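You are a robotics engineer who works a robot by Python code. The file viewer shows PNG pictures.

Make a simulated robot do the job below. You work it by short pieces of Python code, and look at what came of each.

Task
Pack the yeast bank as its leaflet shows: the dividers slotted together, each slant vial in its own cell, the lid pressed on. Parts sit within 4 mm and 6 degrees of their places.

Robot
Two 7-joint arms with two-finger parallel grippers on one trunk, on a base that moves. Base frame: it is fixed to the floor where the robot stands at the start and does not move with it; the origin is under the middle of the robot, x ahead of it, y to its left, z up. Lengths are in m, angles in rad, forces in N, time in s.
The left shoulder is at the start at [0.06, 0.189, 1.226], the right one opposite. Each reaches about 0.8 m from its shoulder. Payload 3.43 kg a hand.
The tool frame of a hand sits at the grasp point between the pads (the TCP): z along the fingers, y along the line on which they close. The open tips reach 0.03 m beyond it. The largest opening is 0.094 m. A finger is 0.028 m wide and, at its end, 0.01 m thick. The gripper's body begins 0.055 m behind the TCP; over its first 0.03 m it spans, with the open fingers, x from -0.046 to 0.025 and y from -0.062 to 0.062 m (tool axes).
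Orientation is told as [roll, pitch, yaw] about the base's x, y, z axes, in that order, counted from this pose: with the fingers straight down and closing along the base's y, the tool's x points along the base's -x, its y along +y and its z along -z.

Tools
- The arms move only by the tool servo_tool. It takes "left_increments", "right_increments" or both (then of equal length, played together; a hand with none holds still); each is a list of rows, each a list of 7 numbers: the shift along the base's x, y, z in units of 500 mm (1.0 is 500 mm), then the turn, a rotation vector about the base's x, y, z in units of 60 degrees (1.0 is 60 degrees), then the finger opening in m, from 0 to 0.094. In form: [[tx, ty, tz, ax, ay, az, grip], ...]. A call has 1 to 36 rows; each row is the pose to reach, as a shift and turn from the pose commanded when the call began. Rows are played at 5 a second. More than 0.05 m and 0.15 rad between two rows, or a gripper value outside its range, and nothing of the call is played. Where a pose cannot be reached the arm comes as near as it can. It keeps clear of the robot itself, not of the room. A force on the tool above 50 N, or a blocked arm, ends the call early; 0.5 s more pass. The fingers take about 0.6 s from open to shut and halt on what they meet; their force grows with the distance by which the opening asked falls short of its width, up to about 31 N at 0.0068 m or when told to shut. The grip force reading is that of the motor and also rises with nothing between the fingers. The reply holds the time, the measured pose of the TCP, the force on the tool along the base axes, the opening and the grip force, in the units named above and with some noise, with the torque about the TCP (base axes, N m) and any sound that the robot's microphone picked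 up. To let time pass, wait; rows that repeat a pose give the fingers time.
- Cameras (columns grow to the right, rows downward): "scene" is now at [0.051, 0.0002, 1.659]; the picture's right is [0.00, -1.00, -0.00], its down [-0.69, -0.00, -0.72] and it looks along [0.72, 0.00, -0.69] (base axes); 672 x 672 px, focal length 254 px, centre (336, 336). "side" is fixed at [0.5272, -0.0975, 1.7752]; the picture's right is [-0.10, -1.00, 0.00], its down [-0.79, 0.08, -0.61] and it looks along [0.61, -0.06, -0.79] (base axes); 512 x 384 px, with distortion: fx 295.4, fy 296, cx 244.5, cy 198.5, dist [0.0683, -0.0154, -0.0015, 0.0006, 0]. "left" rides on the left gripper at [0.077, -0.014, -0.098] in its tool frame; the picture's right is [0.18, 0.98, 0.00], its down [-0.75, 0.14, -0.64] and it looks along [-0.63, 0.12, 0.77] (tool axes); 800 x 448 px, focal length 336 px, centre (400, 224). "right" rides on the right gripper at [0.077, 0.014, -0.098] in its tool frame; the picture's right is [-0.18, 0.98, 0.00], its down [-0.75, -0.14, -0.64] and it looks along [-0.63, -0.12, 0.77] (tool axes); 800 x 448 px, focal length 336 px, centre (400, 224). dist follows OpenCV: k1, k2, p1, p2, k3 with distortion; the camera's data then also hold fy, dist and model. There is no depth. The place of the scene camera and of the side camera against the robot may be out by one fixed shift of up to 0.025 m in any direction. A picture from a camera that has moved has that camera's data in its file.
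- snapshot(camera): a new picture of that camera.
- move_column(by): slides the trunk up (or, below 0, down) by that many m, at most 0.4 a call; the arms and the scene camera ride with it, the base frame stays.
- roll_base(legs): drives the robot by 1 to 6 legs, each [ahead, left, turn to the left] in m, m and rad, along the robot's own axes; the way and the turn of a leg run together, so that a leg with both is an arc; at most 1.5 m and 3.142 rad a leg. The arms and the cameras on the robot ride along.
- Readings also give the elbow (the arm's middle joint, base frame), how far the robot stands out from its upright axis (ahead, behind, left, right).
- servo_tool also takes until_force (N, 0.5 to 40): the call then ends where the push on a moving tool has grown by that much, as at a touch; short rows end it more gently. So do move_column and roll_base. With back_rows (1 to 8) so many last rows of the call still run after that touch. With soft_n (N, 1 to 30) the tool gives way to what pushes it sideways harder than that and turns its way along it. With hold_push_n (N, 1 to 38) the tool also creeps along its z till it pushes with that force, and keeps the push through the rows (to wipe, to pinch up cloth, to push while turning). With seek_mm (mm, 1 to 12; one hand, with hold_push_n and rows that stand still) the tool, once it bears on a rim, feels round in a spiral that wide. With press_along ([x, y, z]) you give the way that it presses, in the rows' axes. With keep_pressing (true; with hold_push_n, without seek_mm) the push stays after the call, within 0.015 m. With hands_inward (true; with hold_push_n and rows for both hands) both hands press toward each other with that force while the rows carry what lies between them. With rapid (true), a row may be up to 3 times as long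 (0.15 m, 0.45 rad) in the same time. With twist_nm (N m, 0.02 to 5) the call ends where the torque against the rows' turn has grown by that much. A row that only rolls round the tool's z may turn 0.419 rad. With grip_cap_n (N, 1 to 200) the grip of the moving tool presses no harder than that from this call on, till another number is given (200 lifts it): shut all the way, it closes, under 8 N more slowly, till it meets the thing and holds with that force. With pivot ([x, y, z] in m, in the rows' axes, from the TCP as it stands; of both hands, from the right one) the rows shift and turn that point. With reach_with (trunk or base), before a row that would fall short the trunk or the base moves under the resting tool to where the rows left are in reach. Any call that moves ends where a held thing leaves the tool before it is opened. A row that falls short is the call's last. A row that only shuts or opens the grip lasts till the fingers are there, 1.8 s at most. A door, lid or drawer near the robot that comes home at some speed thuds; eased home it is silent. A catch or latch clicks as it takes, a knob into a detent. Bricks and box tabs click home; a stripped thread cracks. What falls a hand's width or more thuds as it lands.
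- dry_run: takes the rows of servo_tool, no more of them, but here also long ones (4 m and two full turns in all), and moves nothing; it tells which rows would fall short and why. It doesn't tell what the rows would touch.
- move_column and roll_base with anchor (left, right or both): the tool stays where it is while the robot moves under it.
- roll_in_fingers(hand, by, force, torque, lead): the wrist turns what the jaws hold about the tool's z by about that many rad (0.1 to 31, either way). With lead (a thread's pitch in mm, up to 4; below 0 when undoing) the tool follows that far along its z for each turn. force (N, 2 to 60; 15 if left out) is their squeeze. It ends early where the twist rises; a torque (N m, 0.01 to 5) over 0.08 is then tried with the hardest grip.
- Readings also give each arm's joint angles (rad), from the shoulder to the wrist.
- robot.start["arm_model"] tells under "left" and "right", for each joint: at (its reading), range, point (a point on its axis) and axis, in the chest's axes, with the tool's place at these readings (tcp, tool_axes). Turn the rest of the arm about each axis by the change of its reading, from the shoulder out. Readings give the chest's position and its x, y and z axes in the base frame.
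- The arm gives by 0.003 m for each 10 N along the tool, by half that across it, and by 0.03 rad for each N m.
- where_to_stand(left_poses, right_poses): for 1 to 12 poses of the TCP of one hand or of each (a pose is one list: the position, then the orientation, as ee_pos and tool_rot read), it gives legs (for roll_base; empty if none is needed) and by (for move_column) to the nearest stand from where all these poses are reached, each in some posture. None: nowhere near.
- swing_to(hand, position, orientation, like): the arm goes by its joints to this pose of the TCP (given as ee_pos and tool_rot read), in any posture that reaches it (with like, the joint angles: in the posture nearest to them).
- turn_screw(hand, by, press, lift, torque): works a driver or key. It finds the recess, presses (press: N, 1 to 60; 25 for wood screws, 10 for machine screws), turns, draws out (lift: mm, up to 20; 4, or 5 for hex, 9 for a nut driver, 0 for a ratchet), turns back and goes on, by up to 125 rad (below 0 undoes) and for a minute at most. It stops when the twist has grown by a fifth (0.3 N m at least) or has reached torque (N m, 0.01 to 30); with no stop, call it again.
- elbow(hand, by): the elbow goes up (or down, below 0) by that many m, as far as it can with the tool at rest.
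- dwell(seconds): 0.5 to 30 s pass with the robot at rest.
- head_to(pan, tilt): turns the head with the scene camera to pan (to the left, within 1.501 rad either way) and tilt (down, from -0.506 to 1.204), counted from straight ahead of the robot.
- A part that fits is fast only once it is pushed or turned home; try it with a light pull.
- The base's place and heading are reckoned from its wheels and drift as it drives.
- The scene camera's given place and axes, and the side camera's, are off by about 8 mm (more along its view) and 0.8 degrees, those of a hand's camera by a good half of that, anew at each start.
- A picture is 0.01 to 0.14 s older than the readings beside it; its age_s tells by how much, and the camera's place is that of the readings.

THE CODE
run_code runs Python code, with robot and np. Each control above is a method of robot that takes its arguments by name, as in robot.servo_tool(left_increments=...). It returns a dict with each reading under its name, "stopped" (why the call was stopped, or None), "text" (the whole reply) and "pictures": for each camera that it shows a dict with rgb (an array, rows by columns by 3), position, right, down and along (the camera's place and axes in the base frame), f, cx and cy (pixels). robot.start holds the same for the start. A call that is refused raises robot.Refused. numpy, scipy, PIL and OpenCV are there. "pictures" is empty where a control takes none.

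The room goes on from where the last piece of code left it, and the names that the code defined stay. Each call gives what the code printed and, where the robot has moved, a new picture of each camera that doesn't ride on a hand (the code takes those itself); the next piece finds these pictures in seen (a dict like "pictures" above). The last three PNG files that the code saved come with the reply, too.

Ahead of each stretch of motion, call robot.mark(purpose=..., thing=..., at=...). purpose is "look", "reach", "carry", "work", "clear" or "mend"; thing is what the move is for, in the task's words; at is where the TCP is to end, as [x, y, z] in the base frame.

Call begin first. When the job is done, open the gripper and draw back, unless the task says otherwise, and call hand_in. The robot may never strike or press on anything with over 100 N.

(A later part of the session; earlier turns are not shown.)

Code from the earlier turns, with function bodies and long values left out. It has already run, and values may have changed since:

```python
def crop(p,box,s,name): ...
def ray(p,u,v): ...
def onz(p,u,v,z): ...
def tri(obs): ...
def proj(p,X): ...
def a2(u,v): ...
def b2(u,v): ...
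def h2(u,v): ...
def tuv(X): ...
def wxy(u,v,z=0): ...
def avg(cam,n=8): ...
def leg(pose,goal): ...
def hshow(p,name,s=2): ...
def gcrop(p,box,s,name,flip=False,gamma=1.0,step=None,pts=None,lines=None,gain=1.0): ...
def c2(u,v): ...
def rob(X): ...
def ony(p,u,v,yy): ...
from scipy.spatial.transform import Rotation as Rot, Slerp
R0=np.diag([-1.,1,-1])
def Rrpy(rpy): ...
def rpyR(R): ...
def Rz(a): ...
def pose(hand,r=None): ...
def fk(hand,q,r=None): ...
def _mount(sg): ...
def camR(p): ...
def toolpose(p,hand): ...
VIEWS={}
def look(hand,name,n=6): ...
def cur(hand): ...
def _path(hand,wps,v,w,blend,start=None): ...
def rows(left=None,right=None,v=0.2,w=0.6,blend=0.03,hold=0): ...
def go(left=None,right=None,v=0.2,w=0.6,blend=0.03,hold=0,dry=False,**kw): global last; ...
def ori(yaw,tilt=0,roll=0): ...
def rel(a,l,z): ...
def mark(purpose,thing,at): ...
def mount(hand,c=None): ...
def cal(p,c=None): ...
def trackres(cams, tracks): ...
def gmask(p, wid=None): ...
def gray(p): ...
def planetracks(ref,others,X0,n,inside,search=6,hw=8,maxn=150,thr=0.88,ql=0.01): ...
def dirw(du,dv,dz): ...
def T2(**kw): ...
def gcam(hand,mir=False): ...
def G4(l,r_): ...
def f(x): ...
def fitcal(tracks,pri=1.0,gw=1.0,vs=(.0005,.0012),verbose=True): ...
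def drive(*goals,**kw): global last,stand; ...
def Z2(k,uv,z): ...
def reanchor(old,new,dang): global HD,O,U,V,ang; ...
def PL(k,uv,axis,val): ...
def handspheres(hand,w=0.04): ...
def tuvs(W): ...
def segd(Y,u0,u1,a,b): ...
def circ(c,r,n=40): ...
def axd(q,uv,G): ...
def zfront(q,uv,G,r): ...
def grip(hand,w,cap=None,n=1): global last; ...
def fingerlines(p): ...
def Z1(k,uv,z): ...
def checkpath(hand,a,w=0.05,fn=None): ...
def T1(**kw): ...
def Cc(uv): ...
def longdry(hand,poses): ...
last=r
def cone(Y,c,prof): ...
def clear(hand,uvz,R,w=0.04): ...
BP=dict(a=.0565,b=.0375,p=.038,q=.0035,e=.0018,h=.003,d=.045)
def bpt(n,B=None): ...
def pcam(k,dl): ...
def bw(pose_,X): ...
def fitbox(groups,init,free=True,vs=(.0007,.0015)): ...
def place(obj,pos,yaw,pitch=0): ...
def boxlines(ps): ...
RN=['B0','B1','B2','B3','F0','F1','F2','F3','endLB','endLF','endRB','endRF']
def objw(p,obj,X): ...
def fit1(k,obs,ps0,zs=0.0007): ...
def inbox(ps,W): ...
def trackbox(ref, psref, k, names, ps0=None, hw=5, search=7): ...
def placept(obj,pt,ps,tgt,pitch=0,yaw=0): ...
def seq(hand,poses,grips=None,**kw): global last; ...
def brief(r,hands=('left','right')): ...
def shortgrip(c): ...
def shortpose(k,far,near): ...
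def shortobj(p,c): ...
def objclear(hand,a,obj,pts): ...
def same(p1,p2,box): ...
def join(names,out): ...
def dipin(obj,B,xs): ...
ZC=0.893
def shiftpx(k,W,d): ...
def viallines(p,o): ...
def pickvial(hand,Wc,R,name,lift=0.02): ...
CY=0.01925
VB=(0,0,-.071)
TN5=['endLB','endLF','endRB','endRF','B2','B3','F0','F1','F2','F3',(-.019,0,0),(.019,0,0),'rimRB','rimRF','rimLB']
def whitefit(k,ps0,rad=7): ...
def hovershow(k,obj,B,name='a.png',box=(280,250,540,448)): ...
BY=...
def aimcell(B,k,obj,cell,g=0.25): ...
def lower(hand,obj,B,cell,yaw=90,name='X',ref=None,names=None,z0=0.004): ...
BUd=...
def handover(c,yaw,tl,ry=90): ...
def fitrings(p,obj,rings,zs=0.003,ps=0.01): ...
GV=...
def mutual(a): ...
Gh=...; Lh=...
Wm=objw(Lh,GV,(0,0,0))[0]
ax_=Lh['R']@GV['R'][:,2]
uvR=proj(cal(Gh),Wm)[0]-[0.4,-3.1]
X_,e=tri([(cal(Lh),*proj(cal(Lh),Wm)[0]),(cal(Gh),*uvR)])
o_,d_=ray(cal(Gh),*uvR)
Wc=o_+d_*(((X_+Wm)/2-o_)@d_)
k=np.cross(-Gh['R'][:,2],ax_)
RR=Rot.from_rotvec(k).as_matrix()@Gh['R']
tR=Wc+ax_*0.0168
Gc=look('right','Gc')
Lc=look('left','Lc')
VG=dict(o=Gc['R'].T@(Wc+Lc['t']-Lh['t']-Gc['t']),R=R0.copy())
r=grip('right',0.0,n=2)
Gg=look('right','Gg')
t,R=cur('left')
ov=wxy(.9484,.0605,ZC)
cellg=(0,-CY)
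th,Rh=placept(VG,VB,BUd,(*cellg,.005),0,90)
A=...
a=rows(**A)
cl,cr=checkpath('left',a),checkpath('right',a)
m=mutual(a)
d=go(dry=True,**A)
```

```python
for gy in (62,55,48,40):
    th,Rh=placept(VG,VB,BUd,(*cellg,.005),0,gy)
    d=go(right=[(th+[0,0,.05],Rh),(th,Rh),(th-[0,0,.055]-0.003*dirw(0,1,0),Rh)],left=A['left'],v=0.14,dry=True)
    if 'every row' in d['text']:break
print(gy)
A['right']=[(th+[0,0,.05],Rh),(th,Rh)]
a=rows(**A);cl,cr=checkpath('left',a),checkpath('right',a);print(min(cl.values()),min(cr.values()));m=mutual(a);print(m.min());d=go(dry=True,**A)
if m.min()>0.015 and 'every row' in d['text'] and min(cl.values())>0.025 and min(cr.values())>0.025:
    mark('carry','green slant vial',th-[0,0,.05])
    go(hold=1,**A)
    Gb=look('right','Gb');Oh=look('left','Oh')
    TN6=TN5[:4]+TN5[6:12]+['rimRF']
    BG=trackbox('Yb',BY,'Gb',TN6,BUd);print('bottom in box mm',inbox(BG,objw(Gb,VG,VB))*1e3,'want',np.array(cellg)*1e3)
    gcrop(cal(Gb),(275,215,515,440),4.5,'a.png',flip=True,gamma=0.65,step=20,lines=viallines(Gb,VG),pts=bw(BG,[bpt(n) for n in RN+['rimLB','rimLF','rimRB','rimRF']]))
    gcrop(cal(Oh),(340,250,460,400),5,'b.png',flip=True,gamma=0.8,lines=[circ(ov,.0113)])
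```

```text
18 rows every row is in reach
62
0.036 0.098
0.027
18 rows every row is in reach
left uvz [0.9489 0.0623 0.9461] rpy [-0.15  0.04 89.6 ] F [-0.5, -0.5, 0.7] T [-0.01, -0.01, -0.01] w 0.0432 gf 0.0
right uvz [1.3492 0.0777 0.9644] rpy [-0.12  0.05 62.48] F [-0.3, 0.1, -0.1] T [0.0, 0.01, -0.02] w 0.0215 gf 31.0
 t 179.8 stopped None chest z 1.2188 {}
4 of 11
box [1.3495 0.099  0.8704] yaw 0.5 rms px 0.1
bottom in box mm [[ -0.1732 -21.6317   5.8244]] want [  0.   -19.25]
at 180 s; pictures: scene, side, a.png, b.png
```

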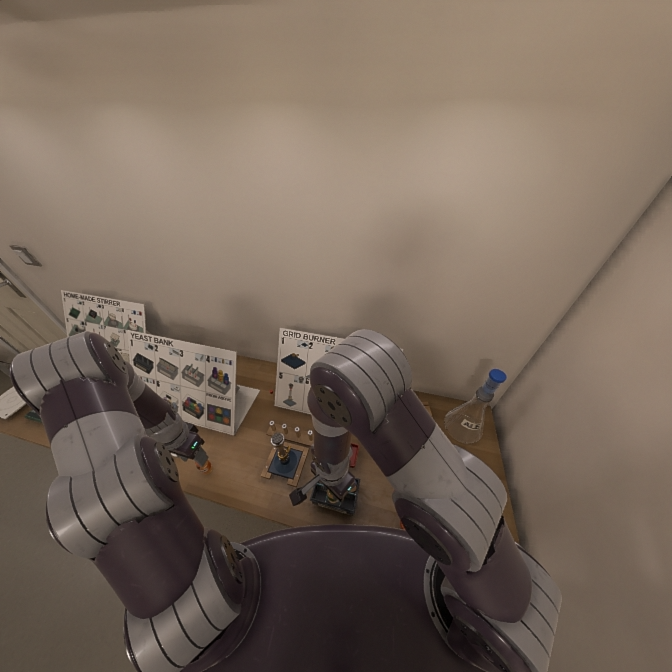

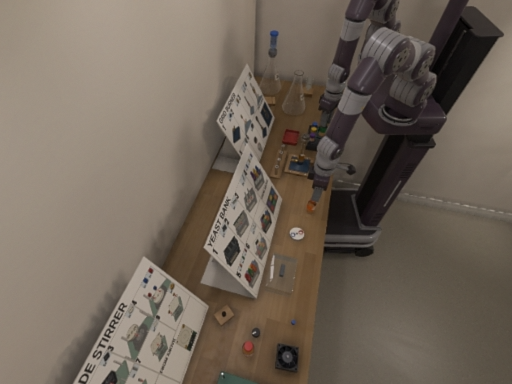

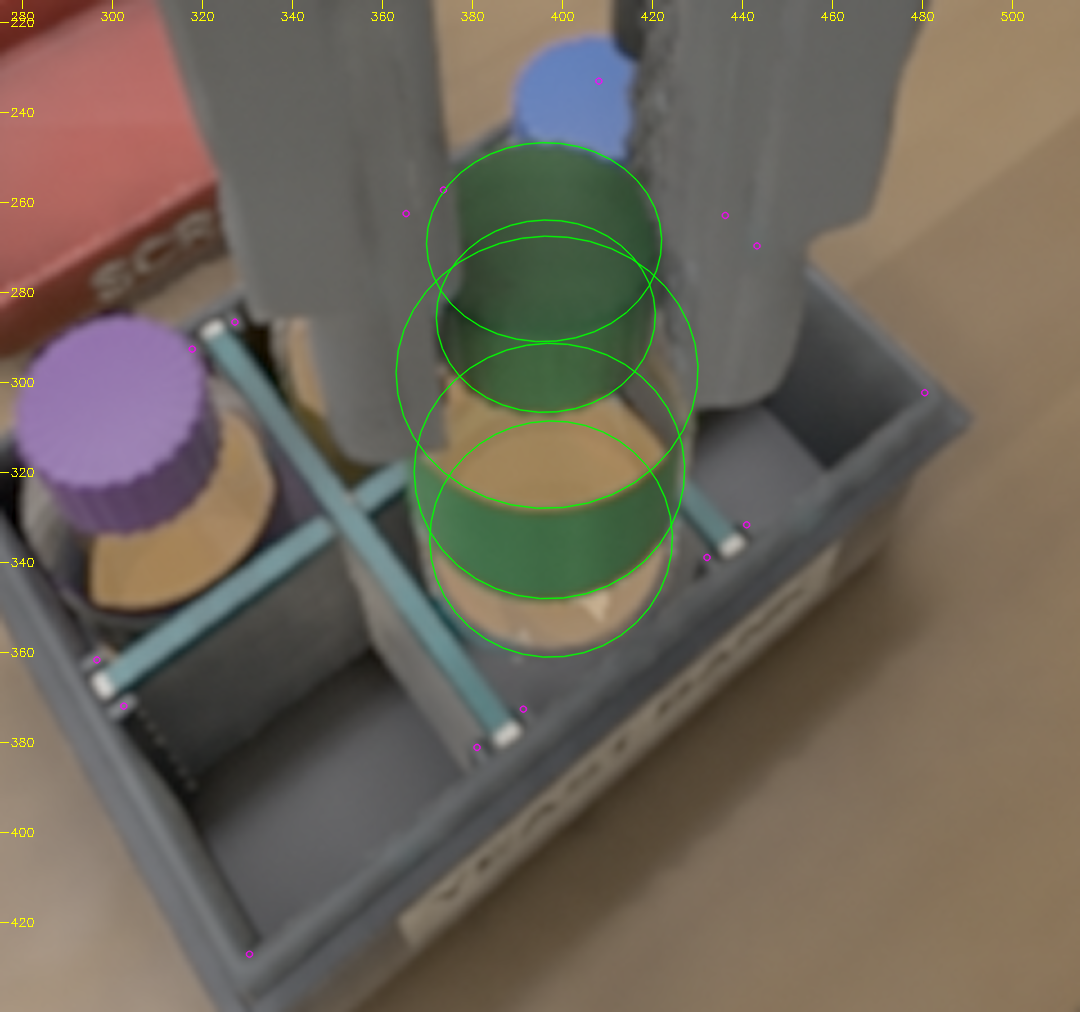

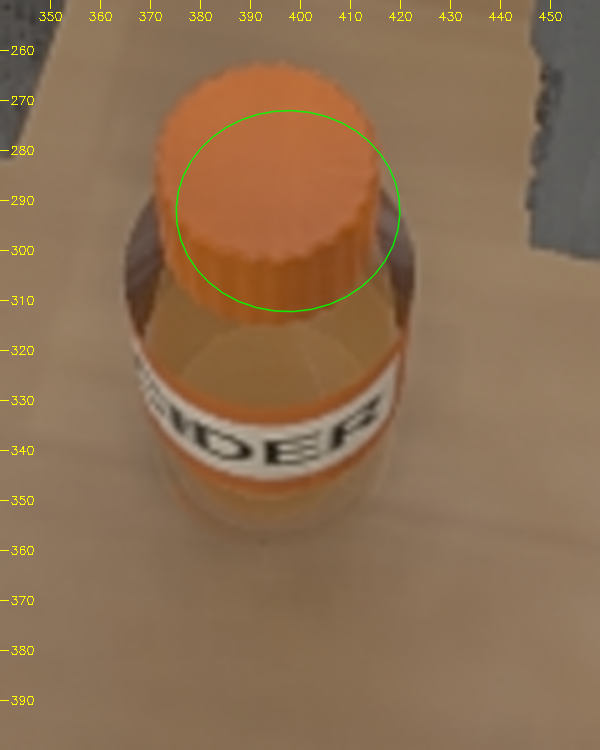

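```python
go(right=[placept(VG,VB,BG,(*aimcell(BG,'Gb',VG,cellg,0.3),.0025),0,gy)],v=0.02)
look('right','Gc2');TN7=['endLB','endLF','B2','B3','F0','F1','F2','F3',(-.019,0,0),'rimRF','rimLF']
BGc=trackbox('Gb',BG,'Gc2',TN7);b=inbox(BGc,objw(VIEWS['Gc2'],VG,VB))[0];print('bottom in box mm',b*1e3)
if np.abs(b[:2]-cellg).max()<0.0018:
    BGd,b=lower('right',VG,BGc,aimcell(BGc,'Gc2',VG,cellg,0.4),yaw=gy,name='G',ref='Gc2',names=TN7,z0=.001)
    gcrop(VIEWS['Gd'],(220,170,560,448),2.5,'a.png',flip=True,gamma=0.65)
```

```text
right uvz [1.3508 0.0793 0.96  ] rpy [-0.11  0.07 62.56] F [-0.3, -0.5, -1.3] T [-0.04, -0.01, 0.04] w 0.0215 gf 31.5
 t 180.5 stopped None chest z 1.2158 {}
11 of 11
box [1.3496 0.0994 0.87  ] yaw 0.62 rms px 0.11
bottom in box mm [  1.1915 -20.4887   1.8333]
right uvz [1.3488 0.0808 0.9134] rpy [ 0.14 -0.24 62.62] F [-0.9, 1.1, -0.2] T [0.0, -0.01, 0.02] w 0.0215 gf 30.9
 t 183.8 stopped stopped in row 14 (right hand): the force on the tool changed by as much as was asked; the commanded pose now lies on the row's line, as far along as the tool got chest z 1.216 {}
9 of 11
box [1.3484 0.0999 0.8701] yaw 0.66 rms px 0.41
bottom in box mm [  0.2757 -18.8566 -44.9   ]
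at 184 s; pictures: scene, side, a.png
```

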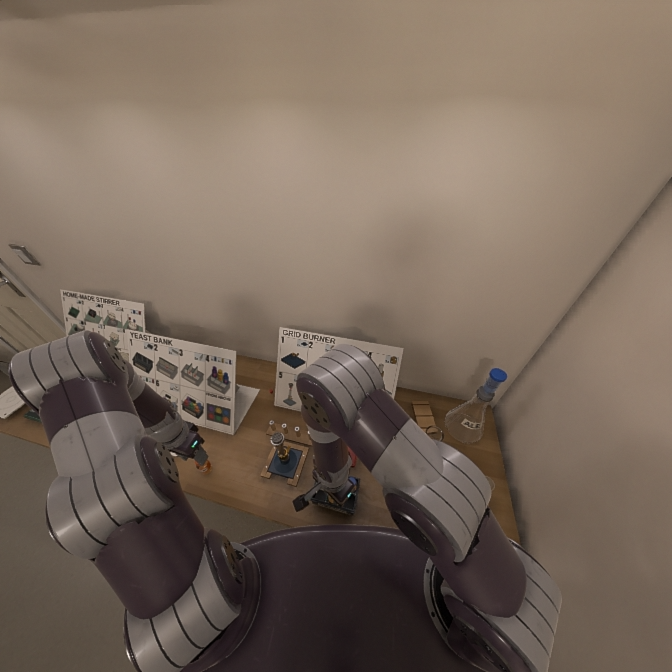

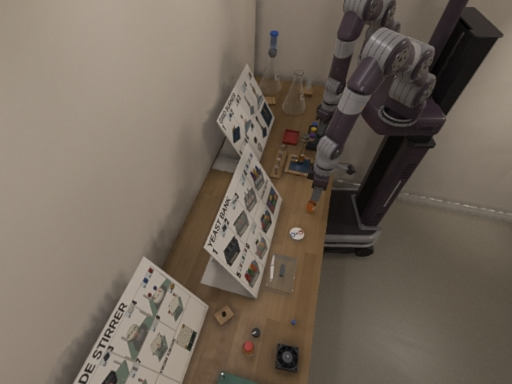

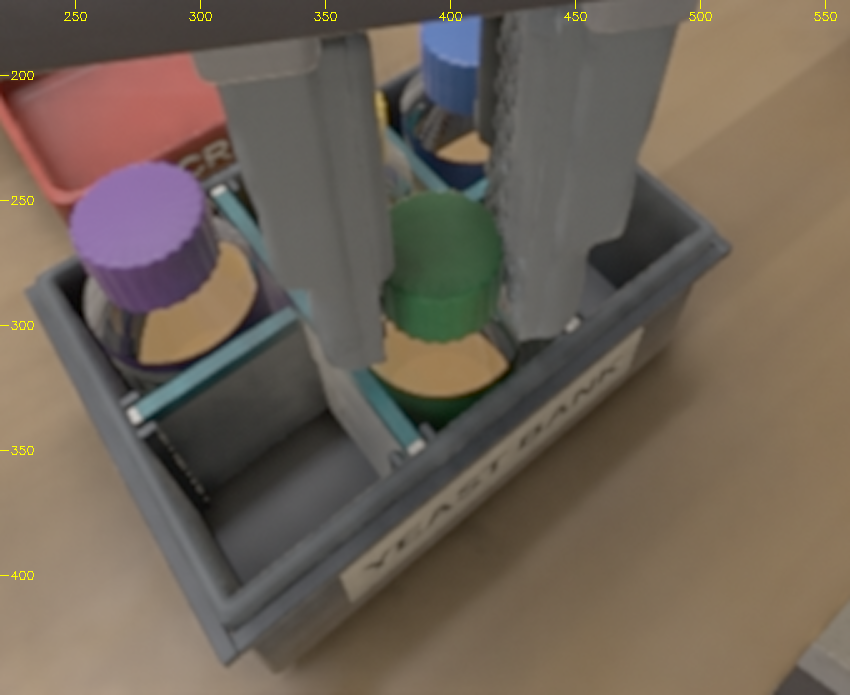

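```python
t,R=cur('right');park=wxy(1.50,.25,1.09)
mark('clear','green slant vial',park)
grip('right',0.029)
Wc=shiftpx('Oh',ov,(-4.3,-10.0));print(tuv(Wc))
A=dict(right=[(t+[0,0,.05],R),(wxy(1.42,.17,1.05),ori(35)),(park,ori(15),0.04)],left=[(Wc+[0,0,0.0168],ori(90))],v=0.16,blend=.02)
a=rows(**A);cr=checkpath('right',a);print(cr);d=go(dry=True,**A)
if min(cr.values())>0.025 and 'every row' in d['text']:
    mark('reach','orange slant vial',Wc+[0,0,0.0168])
    go(hold=1,**A)
    t,Rn=cur('left');e=Wc+[0,0,0.0168]-t;print(e)
    if np.linalg.norm(e)<0.004 and np.linalg.norm(last['left_contact_force'])<3:
        seq('left',[(t+0.6*e,Rn)]*2,grips=[0.0,0.0])
        p=look('left','Og');VO=dict(o=p['R'].T@(Wc-p['t']),R=p['R'].T@Rz(rpyR(p['R'])[2]));print('cap in tool mm',VO['o']*1e3);VO['o'][1]=0
        cello=(BP['p'],-CY)
        mark('carry','orange slant vial',bw(BGd,(*cello,.043))[0])
        go(left=[(p['t']+[0,0,.012],p['R'])],v=0.05)
        Ol=look('left','Ol')
        gcrop(cal(p),(340,210,460,360),5,'a.png',flip=True,gamma=0.7);gcrop(cal(Ol),(340,210,460,360),5,'b.png',flip=True,gamma=0.7,lines=viallines(Ol,VO));join(['a.png','b.png'],'c.png')
```

```text
right uvz [1.3493 0.0809 0.9134] rpy [ 0.58  0.04 62.49] F [-0.2, -0.1, 0.7] T [0.0, 0.01, -0.01] w 0.0289 gf 0.1
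 t 184.5 stopped None chest z 1.2161 {'left_mean force': [0.17, 0.03, 0.17], 'right_mean force': [-0.06, 0.36, -0.2]}
[0.9452 0.0658 0.893 ]
{'wall': 0.22, 'wall2': 0.288, 'l2': 0.356, 'l3': 0.156, 'saison': 0.05, 'ale': 0.201, 'burner': 0.116, 'tube': 0.238}
12 rows every row is in reach
left uvz [0.9459 0.0668 0.9096] rpy [-0.19  0.2  90.05] F [-1.0, -0.5, -0.1] T [0.0, -0.02, -0.05] w 0.0432 gf 0.1
right uvz [1.5005 0.2489 1.0906] rpy [-0.17 -0.01 15.1 ] F [-0.5, -1.3, 0.7] T [0.02, -0.06, 0.01] w 0.0405 gf 0.1
 t 187.7 stopped None chest z 1.2155 {}
[-0.001  -0.0006  0.0002]
left uvz [0.9454 0.0647 0.9086] rpy [-0.06  0.34 90.17] F [0.1, -1.0, 1.2] T [-0.05, 0.03, 0.02] w 0.0219 gf 31.0
 t 188.5 stopped None chest z 1.2155 {}
cap in tool mm [-1.154   0.239  15.6263]
left uvz [0.946  0.0642 0.922 ] rpy [-0.06  0.3  90.15] F [-0.4, 0.4, -0.7] T [-0.01, 0.01, -0.03] w 0.0219 gf 31.2
 t 189.6 stopped None chest z 1.2155 {}
at 190 s; pictures: scene, side, c.png
```

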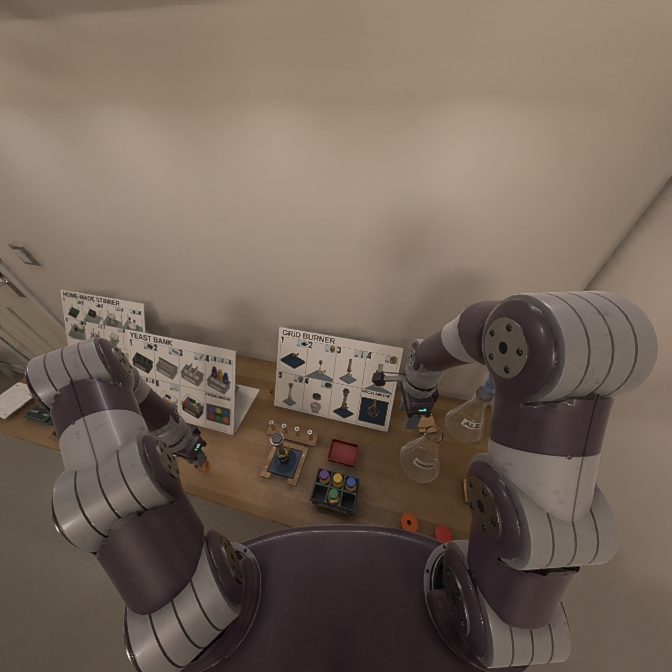

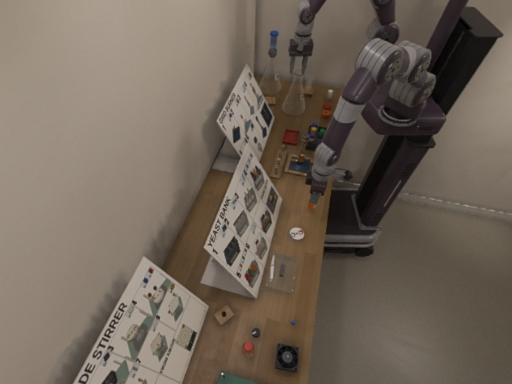

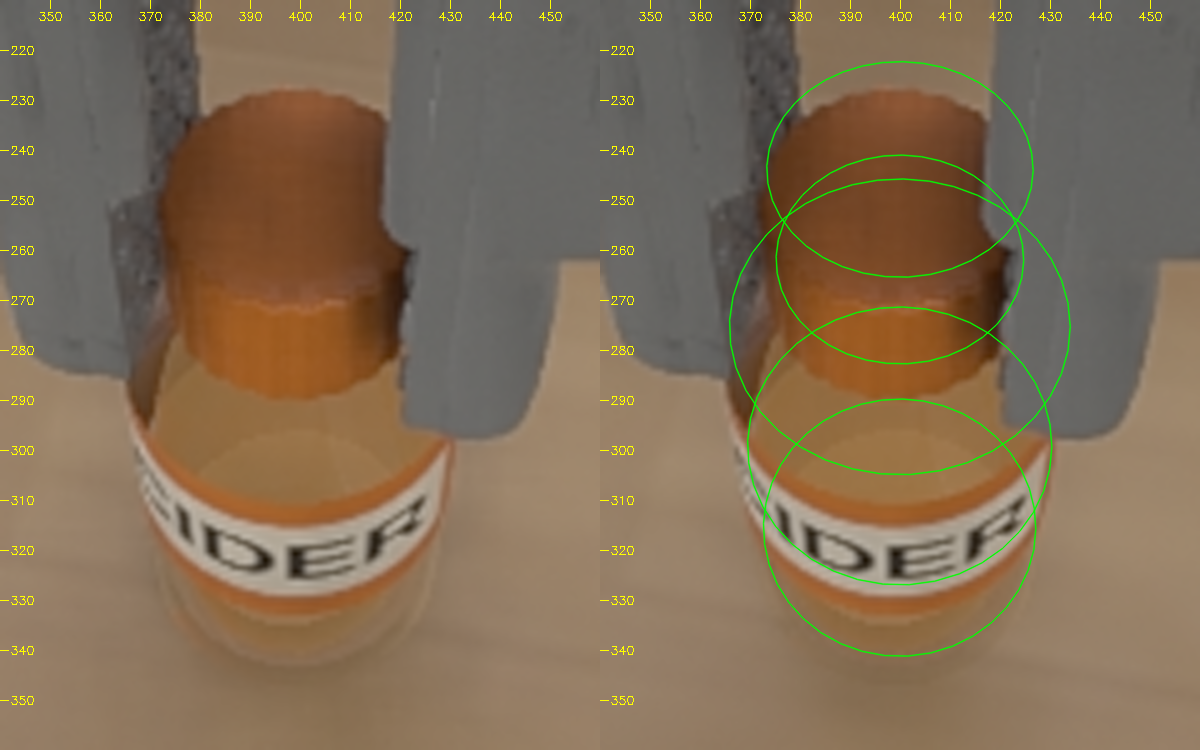

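```python
VO=fitrings(Ol,VO,{(0,.0113):[(399,227.8),(385,231),(398,271.5),(372,249.5)],(-.014,.0113):[(399,289.4),(384,285.5),(413,286)],(-.025,.0164):[(399,310.8),(380,305.5),(420,304.5)],(-.05,.0164):[(398,333),(382,328.5),(416,328)]},zs=.001,ps=.004);print(VO['o'])
oy=8
th,Rh=placept(VO,VB,BGd,(*cello,.005),0,oy)
t,R=cur('left')
wp=[(wxy(.965,.068,.965),R),(wxy(1.17,.075,1.0),ori(48)),(th+[0,0,.04],Rh),(th,Rh)]
a=rows(left=wp,v=0.15,blend=.015);cp=checkpath('left',a,0.022);co=objclear('left',a,VO,[VB,(0,0,0)]);print(cp,co)
d=go(left=wp+[(th-[0,0,.055],Rh)],v=0.15,blend=.015,dry=True)
if min(cp.values())>0.02 and min(co.values())>0.04 and 'every row' in d['text']:
    go(left=wp,v=0.15,blend=.015,hold=1)
    Ob=look('left','Ob')
    BOb=whitefit('Ob',BGd);BOb=BGd if BOb is None else BOb
    print('bottom in box mm',inbox(BOb,objw(Ob,VO,VB))*1e3,'want',np.array(cello)*1e3)
    gcrop(cal(Ob),(280,215,470,448),5,'a.png',flip=True,gamma=0.65,step=10,lines=viallines(Ob,VO),pts=bw(BOb,[bpt(n) for n in RN+['rimLB','rimLF','rimRB','rimRF']]))
```

```text
d mm/mrad [ 2.9239 -0.0764  0.279   0.9825 -0.6313] rms 0.3849186402085977
[ 0.0018 -0.0001  0.0159]
{'wall': 0.39, 'wall2': 0.4, 'l2': 0.128, 'l3': 0.242, 'saison': 0.172, 'ale': 0.385, 'burner': 0.026, 'tube': 0.314} {'saison': 0.195, 'ale': 0.41, 'burner': 0.055, 'tube': 0.349}
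21 rows every row is in reach
left uvz [1.3894 0.0815 0.9619] rpy [0.08 0.12 8.29] F [0.0, 0.6, -0.3] T [0.0, -0.01, 0.0] w 0.0219 gf 31.0
 t 194.8 stopped None chest z 1.212 {}
white 3
box [1.3488 0.1001 0.8716] yaw 0.0 rms px 0.26
bottom in box mm [[ 39.0294 -18.6237   3.3483]] want [ 38.4623 -19.25  ]
at 195 s; pictures: scene, side, a.png
```

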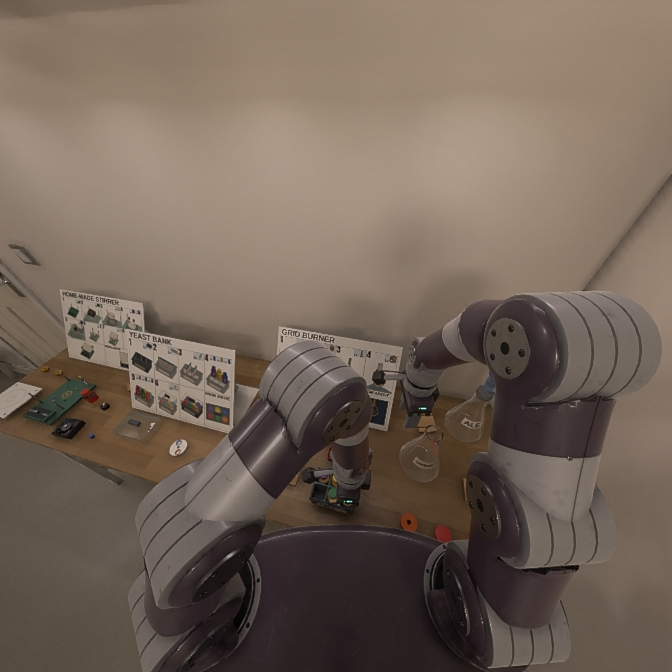

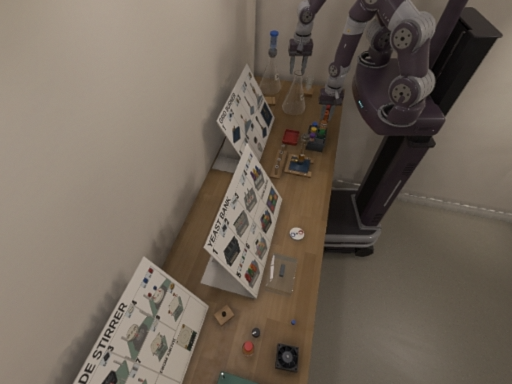

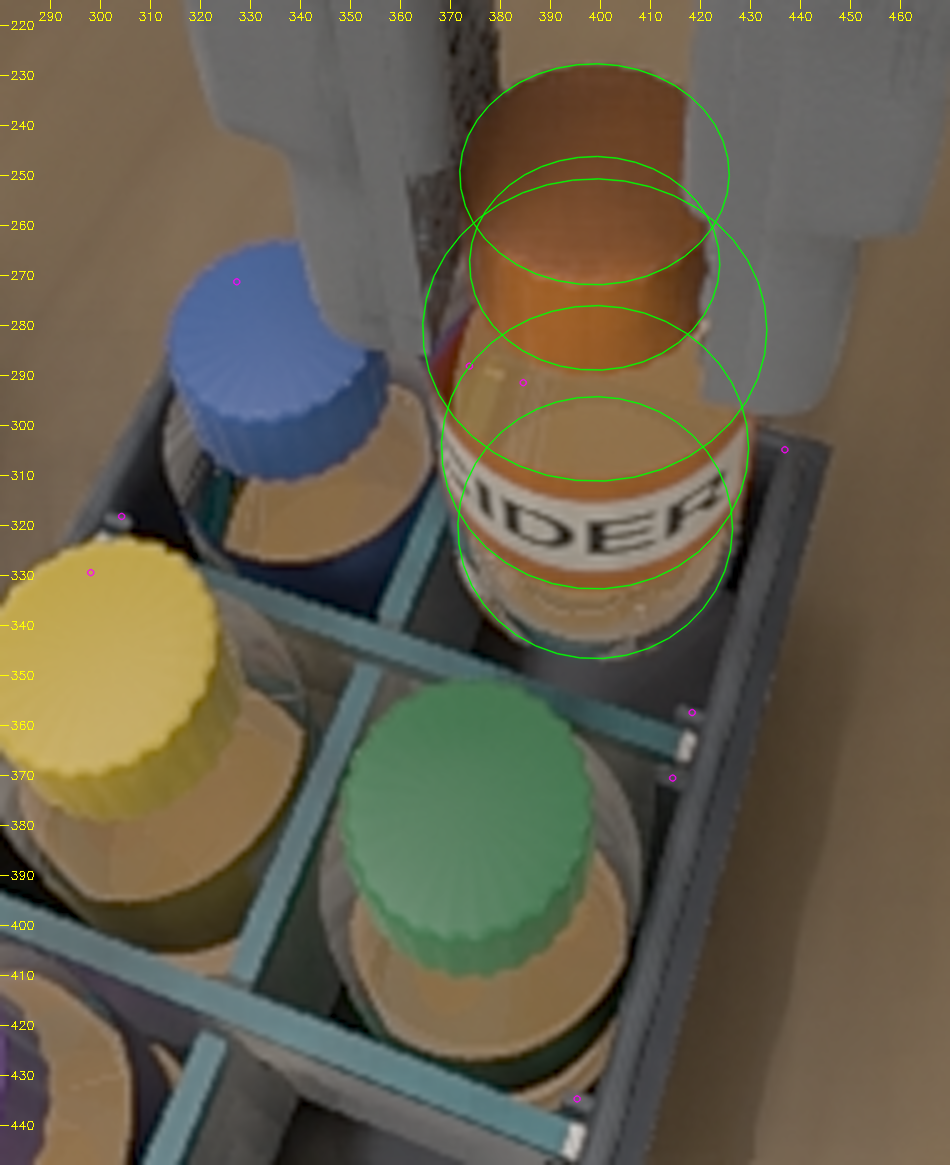

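```python
BOb=fit1('Ob',dict(B0=(303.3,319),F0=(418.3,357.8),F1=(414.5,370.5),F2=(395.5,435.3),rimRF=(435.5,305.5)),np.r_[BOb[:2],.8705,BOb[3]])
b=inbox(BOb,objw(Ob,VO,VB))[0];print(b*1e3)
TN8=['F0','F1','F2',(-.019,0,0),(.019,0,0),'rimRF','B0']
if np.abs(b[:2]-cello).max()<0.0018:
    BOd,b=lower('left',VO,BOb,aimcell(BOb,'Ob',VO,cello,0.4),yaw=oy,name='O',ref='Ob',names=TN8,z0=.001)
    gcrop(VIEWS['Od'],(200,170,520,448),2.5,'a.png',flip=True,gamma=0.65)
```

```text
box [1.3485 0.1001 0.8711] yaw 0.47 rms px 0.34
[ 39.216  -19.0071   3.8347]
left uvz [1.3885 0.0806 0.9134] rpy [-0.12  0.13  8.77] F [0.2, -0.8, 0.2] T [-0.02, -0.02, 0.02] w 0.0219 gf 31.4
 t 198.0 stopped stopped in row 14 (left hand): the force on the tool changed by as much as was asked; the commanded pose now lies on the row's line, as far along as the tool got chest z 1.212 {}
2 of 7
box [1.3485 0.0995 0.8704] yaw 0.54 rms px 0.14
bottom in box mm [ 38.2139 -19.6791 -43.8729]
at 198 s; pictures: scene, side, a.png
```

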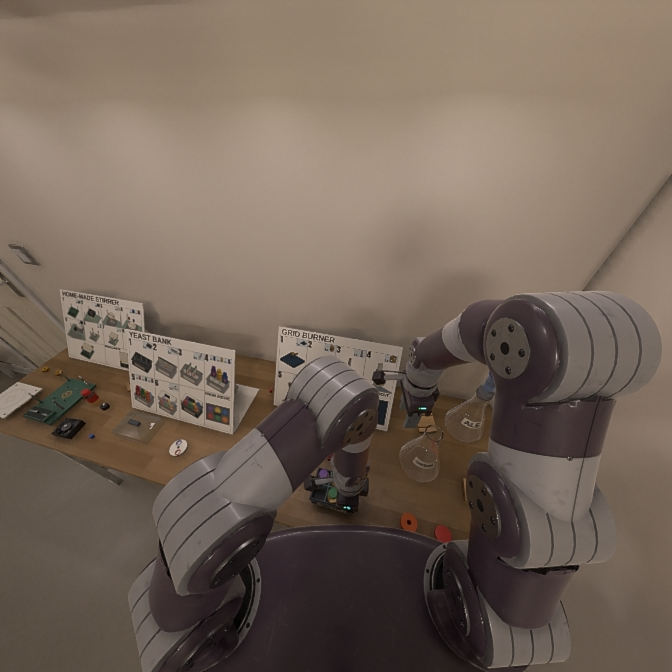

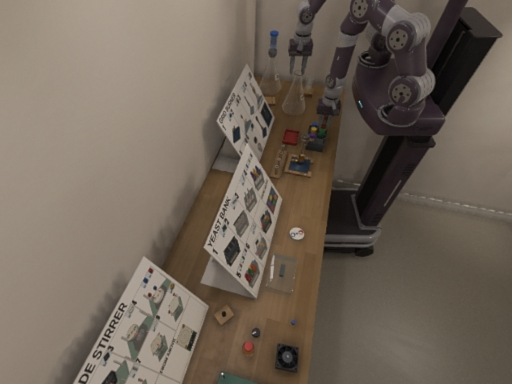

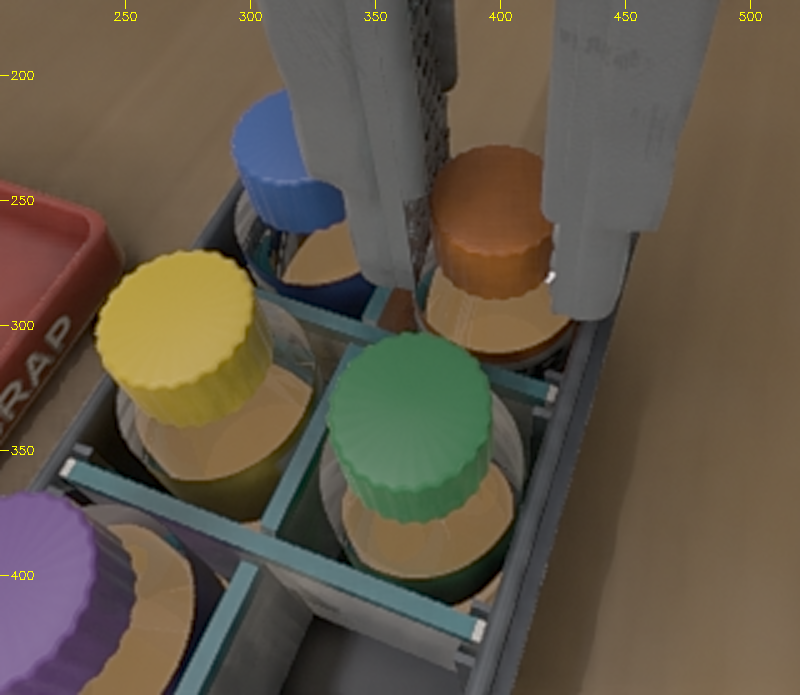

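```python
t,R=cur('left');lp=rel(0.35,0.24,1.06)
mark('clear','orange slant vial',lp)
grip('left',0.027)
wp=[(t+[0,0,.05],R),(wxy(1.30,.11,1.065),ori(40),0.035),(lp,ori(100),0.044)]
a=rows(left=wp,v=0.16,blend=.02);cp=checkpath('left',a,0.044);print(cp,tuv(lp))
d=go(left=wp,v=0.16,blend=.02,dry=True)
if min(cp.values())>0.025 and 'every row' in d['text']:
    go(left=wp,v=0.16,blend=.02)
    if last['stopped'] is None:
        LB=look('left','LB')
        mark('reach','red slant vial and lid',wxy(.375,.185,.91))
        drive((0.76,-0.22,0))
        LC=look('left','LC');RC=look('right','RC');CC=look('scene','CC')
        hshow(LC,'a.png');gcrop(CC,(150,380,420,530),4,'b.png',gamma=0.8)
```

```text
left uvz [1.3885 0.0826 0.9139] rpy [-0.03  0.15  8.78] F [1.3, 0.0, 1.1] T [-0.02, 0.0, 0.03] w 0.0266 gf 0.1
 t 198.7 stopped None chest z 1.212 {'left_mean force': [0.26, 0.0, -0.11], 'right_mean force': [0.25, -0.11, 0.08]}
{'wall': 0.362, 'wall2': 0.401, 'l2': 0.188, 'l3': 0.216, 'saison': 0.17, 'ale': 0.38, 'burner': 0.034, 'tube': 0.305} [1.1111 0.1142 1.06  ]
17 rows every row is in reach
left uvz [1.1101 0.1123 1.0596] rpy [ 0.02  0.12 99.75] F [0.7, -0.8, -0.6] T [0.03, 0.0, 0.01] w 0.0429 gf 0.0
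 t 203.1 stopped None chest z 1.2113 {}
robot [ 0.7725 -0.2126  0.    ] -0.9203607092431398
left uvz [0.5345 0.1396 1.059 ] rpy [-0.01  0.12 84.25] F [-0.4, 0.0, 0.4] T [-0.01, -0.01, 0.04] w 0.0429 gf 0.0
right uvz [0.9481 0.166  1.0914] rpy [-0.25 -0.02 -0.48] F [0.8, -0.2, -0.3] T [-0.01, 0.01, 0.03] w 0.0405 gf 0.1
 t 207.3 stopped None chest z 1.2098 {}
at 207 s; pictures: scene, side, a.png, b.png
```

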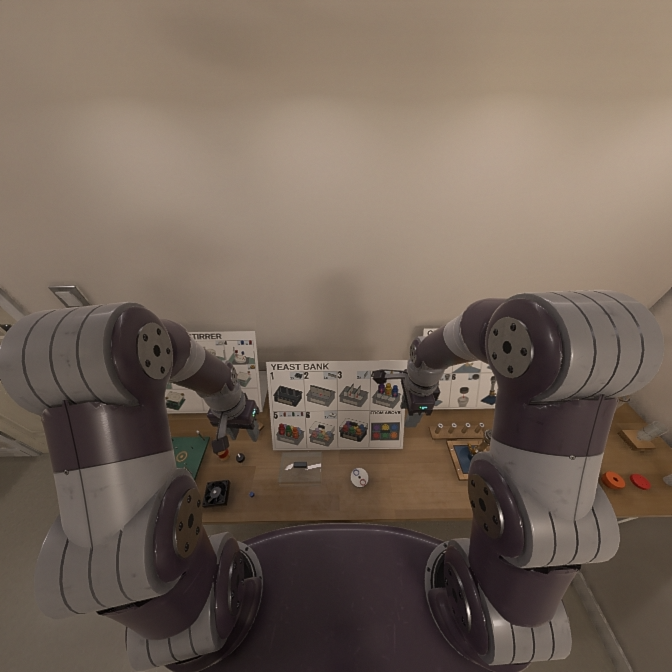

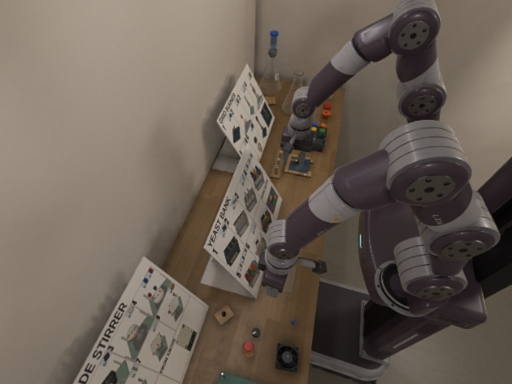

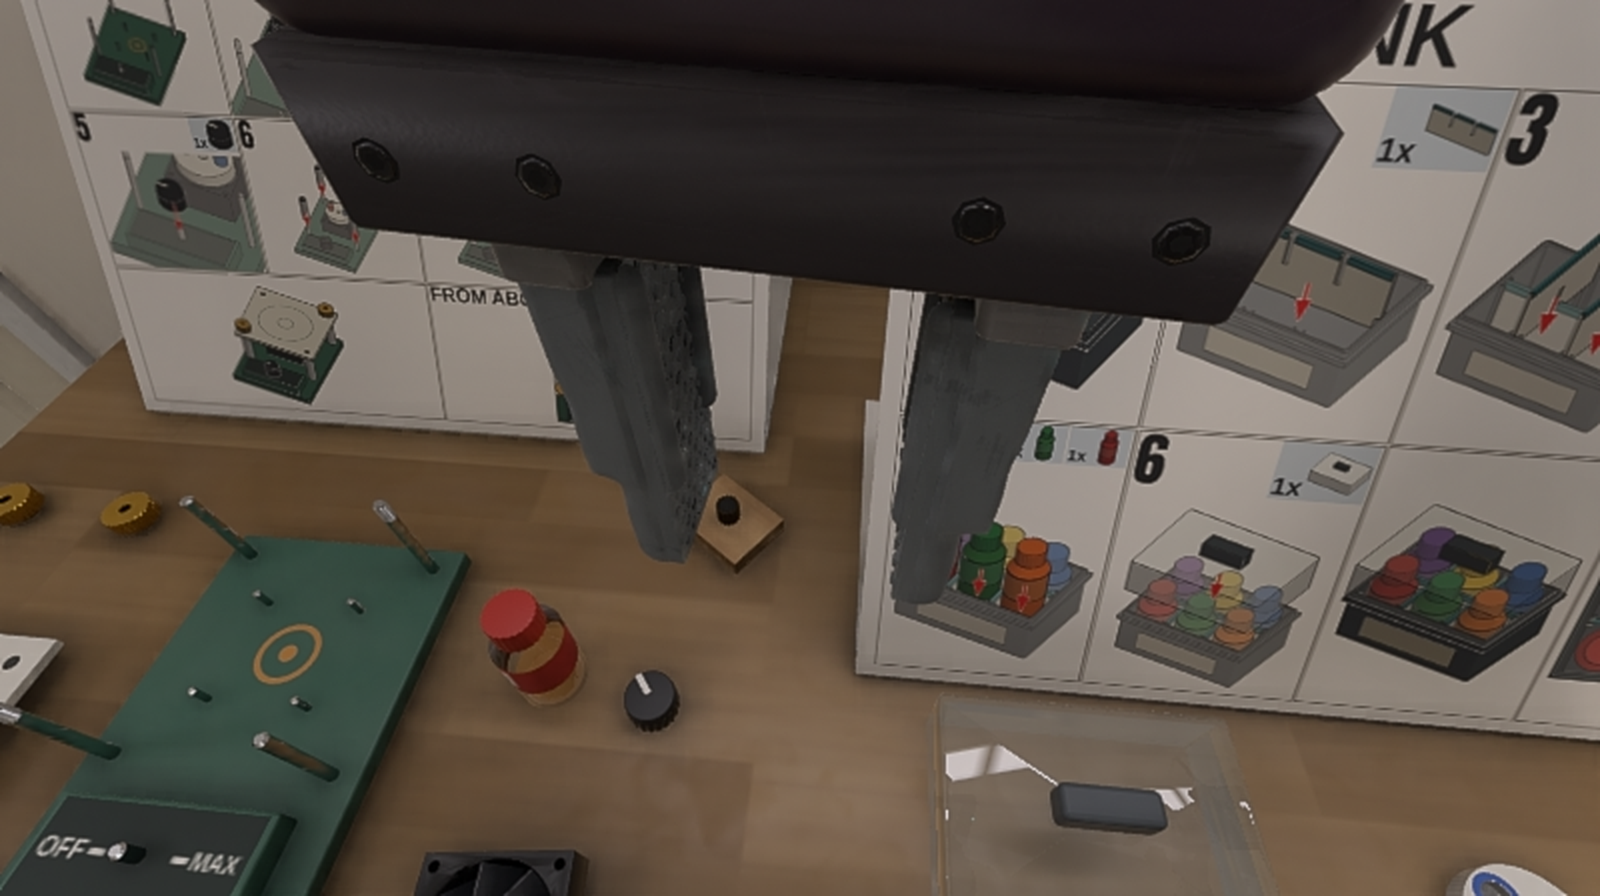

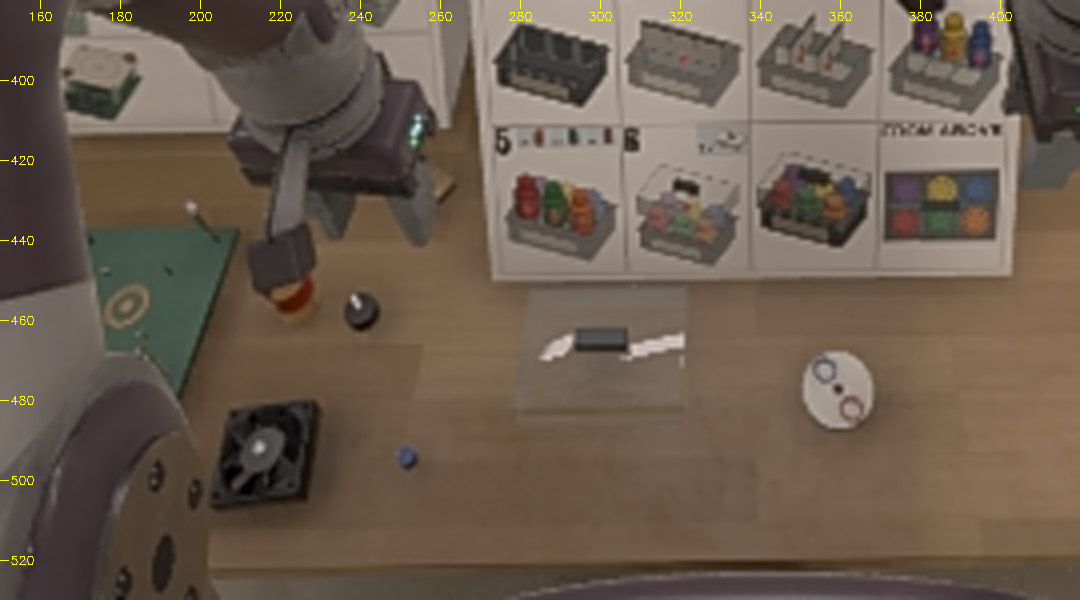

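```python
a1,a2_=Z2('LC',(856,673),.826),Z2('LC',(1590,739),.826);print('l2 bottom',a1,a2_,np.degrees(np.arctan2(*(a2_-a1)[1::-1])))
print('handle z',T2(L2=(536,580),L3=(477,668)))
rv=Z2('LC',(509,612),ZC);hv=Z2('LC',(1113,806),.868);print('red',rv,'handle',hv,'posts',Z2('LC',(381,509),.885),Z2('LC',(262,741),.885))
rvW=wxy(*rv);hvW=wxy(*hv);ly=np.degrees(np.arctan2(*(a2_-a1)[1::-1]))
A=dict(left=[(rvW+[0,0,.10]+0.02*dirw(1,-.4,0),ori(90)),(rvW+[0,0,.052],ori(90),0.044)],right=[(hvW+[0,0,.13]+0.05*dirw(1,0,0),ori(ly,-8)),(hvW+[0,0,.065],ori(ly,-8),0.036)],v=0.16)
a=rows(**A);cl,cr=checkpath('left',a),checkpath('right',a);print(cl,cr);m=mutual(a);print(m.min());d=go(dry=True,**A)
if m.min()>0.04 and 'every row' in d['text'] and min(cl.values())>0.025 and min(cr.values())>0.025:
    mark('reach','red slant vial and lid',rvW+[0,0,.017])
    go(hold=1,**A)
    Eh=look('left','Eh');Dh=look('right','Dh',12)
    gcrop(cal(Eh),(340,240,460,390),5,'a.png',flip=True,gamma=0.8,lines=[circ(rvW,.0113)])
    gcrop(cal(Dh),(300,215,520,448),6,'b.png',flip=True,gamma=1.0,gain=1.4)
    gcrop(cal(Eh),(640,300,800,448),6,'c.png',flip=True,gamma=1.0,gain=1.4)
```

```text
l2 bottom [0.5592 0.1863 0.826 ] [0.9062 0.1833 0.826 ] -0.4918131469233754
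handle z (array([0.6196, 0.1394, 0.8309]), [0.001, 0.001])
red [0.4073 0.1743 0.893 ] handle [0.6583 0.1255 0.868 ] posts [0.321  0.2259 0.885 ] [0.3271 0.1173 0.885 ]
{'wall': 0.306, 'wall2': 1.256, 'l2': 0.102, 'l3': 0.545, 'saison': 0.973, 'ale': 1.138, 'burner': 0.584, 'tube': 1.151} {'wall': 0.31, 'wall2': 0.854, 'l2': 0.058, 'l3': 0.247, 'saison': 0.584, 'ale': 0.748, 'burner': 0.214, 'tube': 0.769}
0.105
13 rows every row is in reach
left uvz [0.4082 0.1737 0.9465] rpy [ 0.09 -0.15 89.89] F [0.1, 0.2, 0.1] T [-0.01, 0.02, 0.01] w 0.0429 gf 0.2
right uvz [0.6578 0.1266 0.9325] rpy [-0.14  7.94 -0.46] F [0.3, -0.1, -0.1] T [-0.02, 0.01, -0.01] w 0.0375 gf 0.1
 t 211.1 stopped None chest z 1.2115 {}
at 211 s; pictures: scene, side, a.png, b.png, c.png
```

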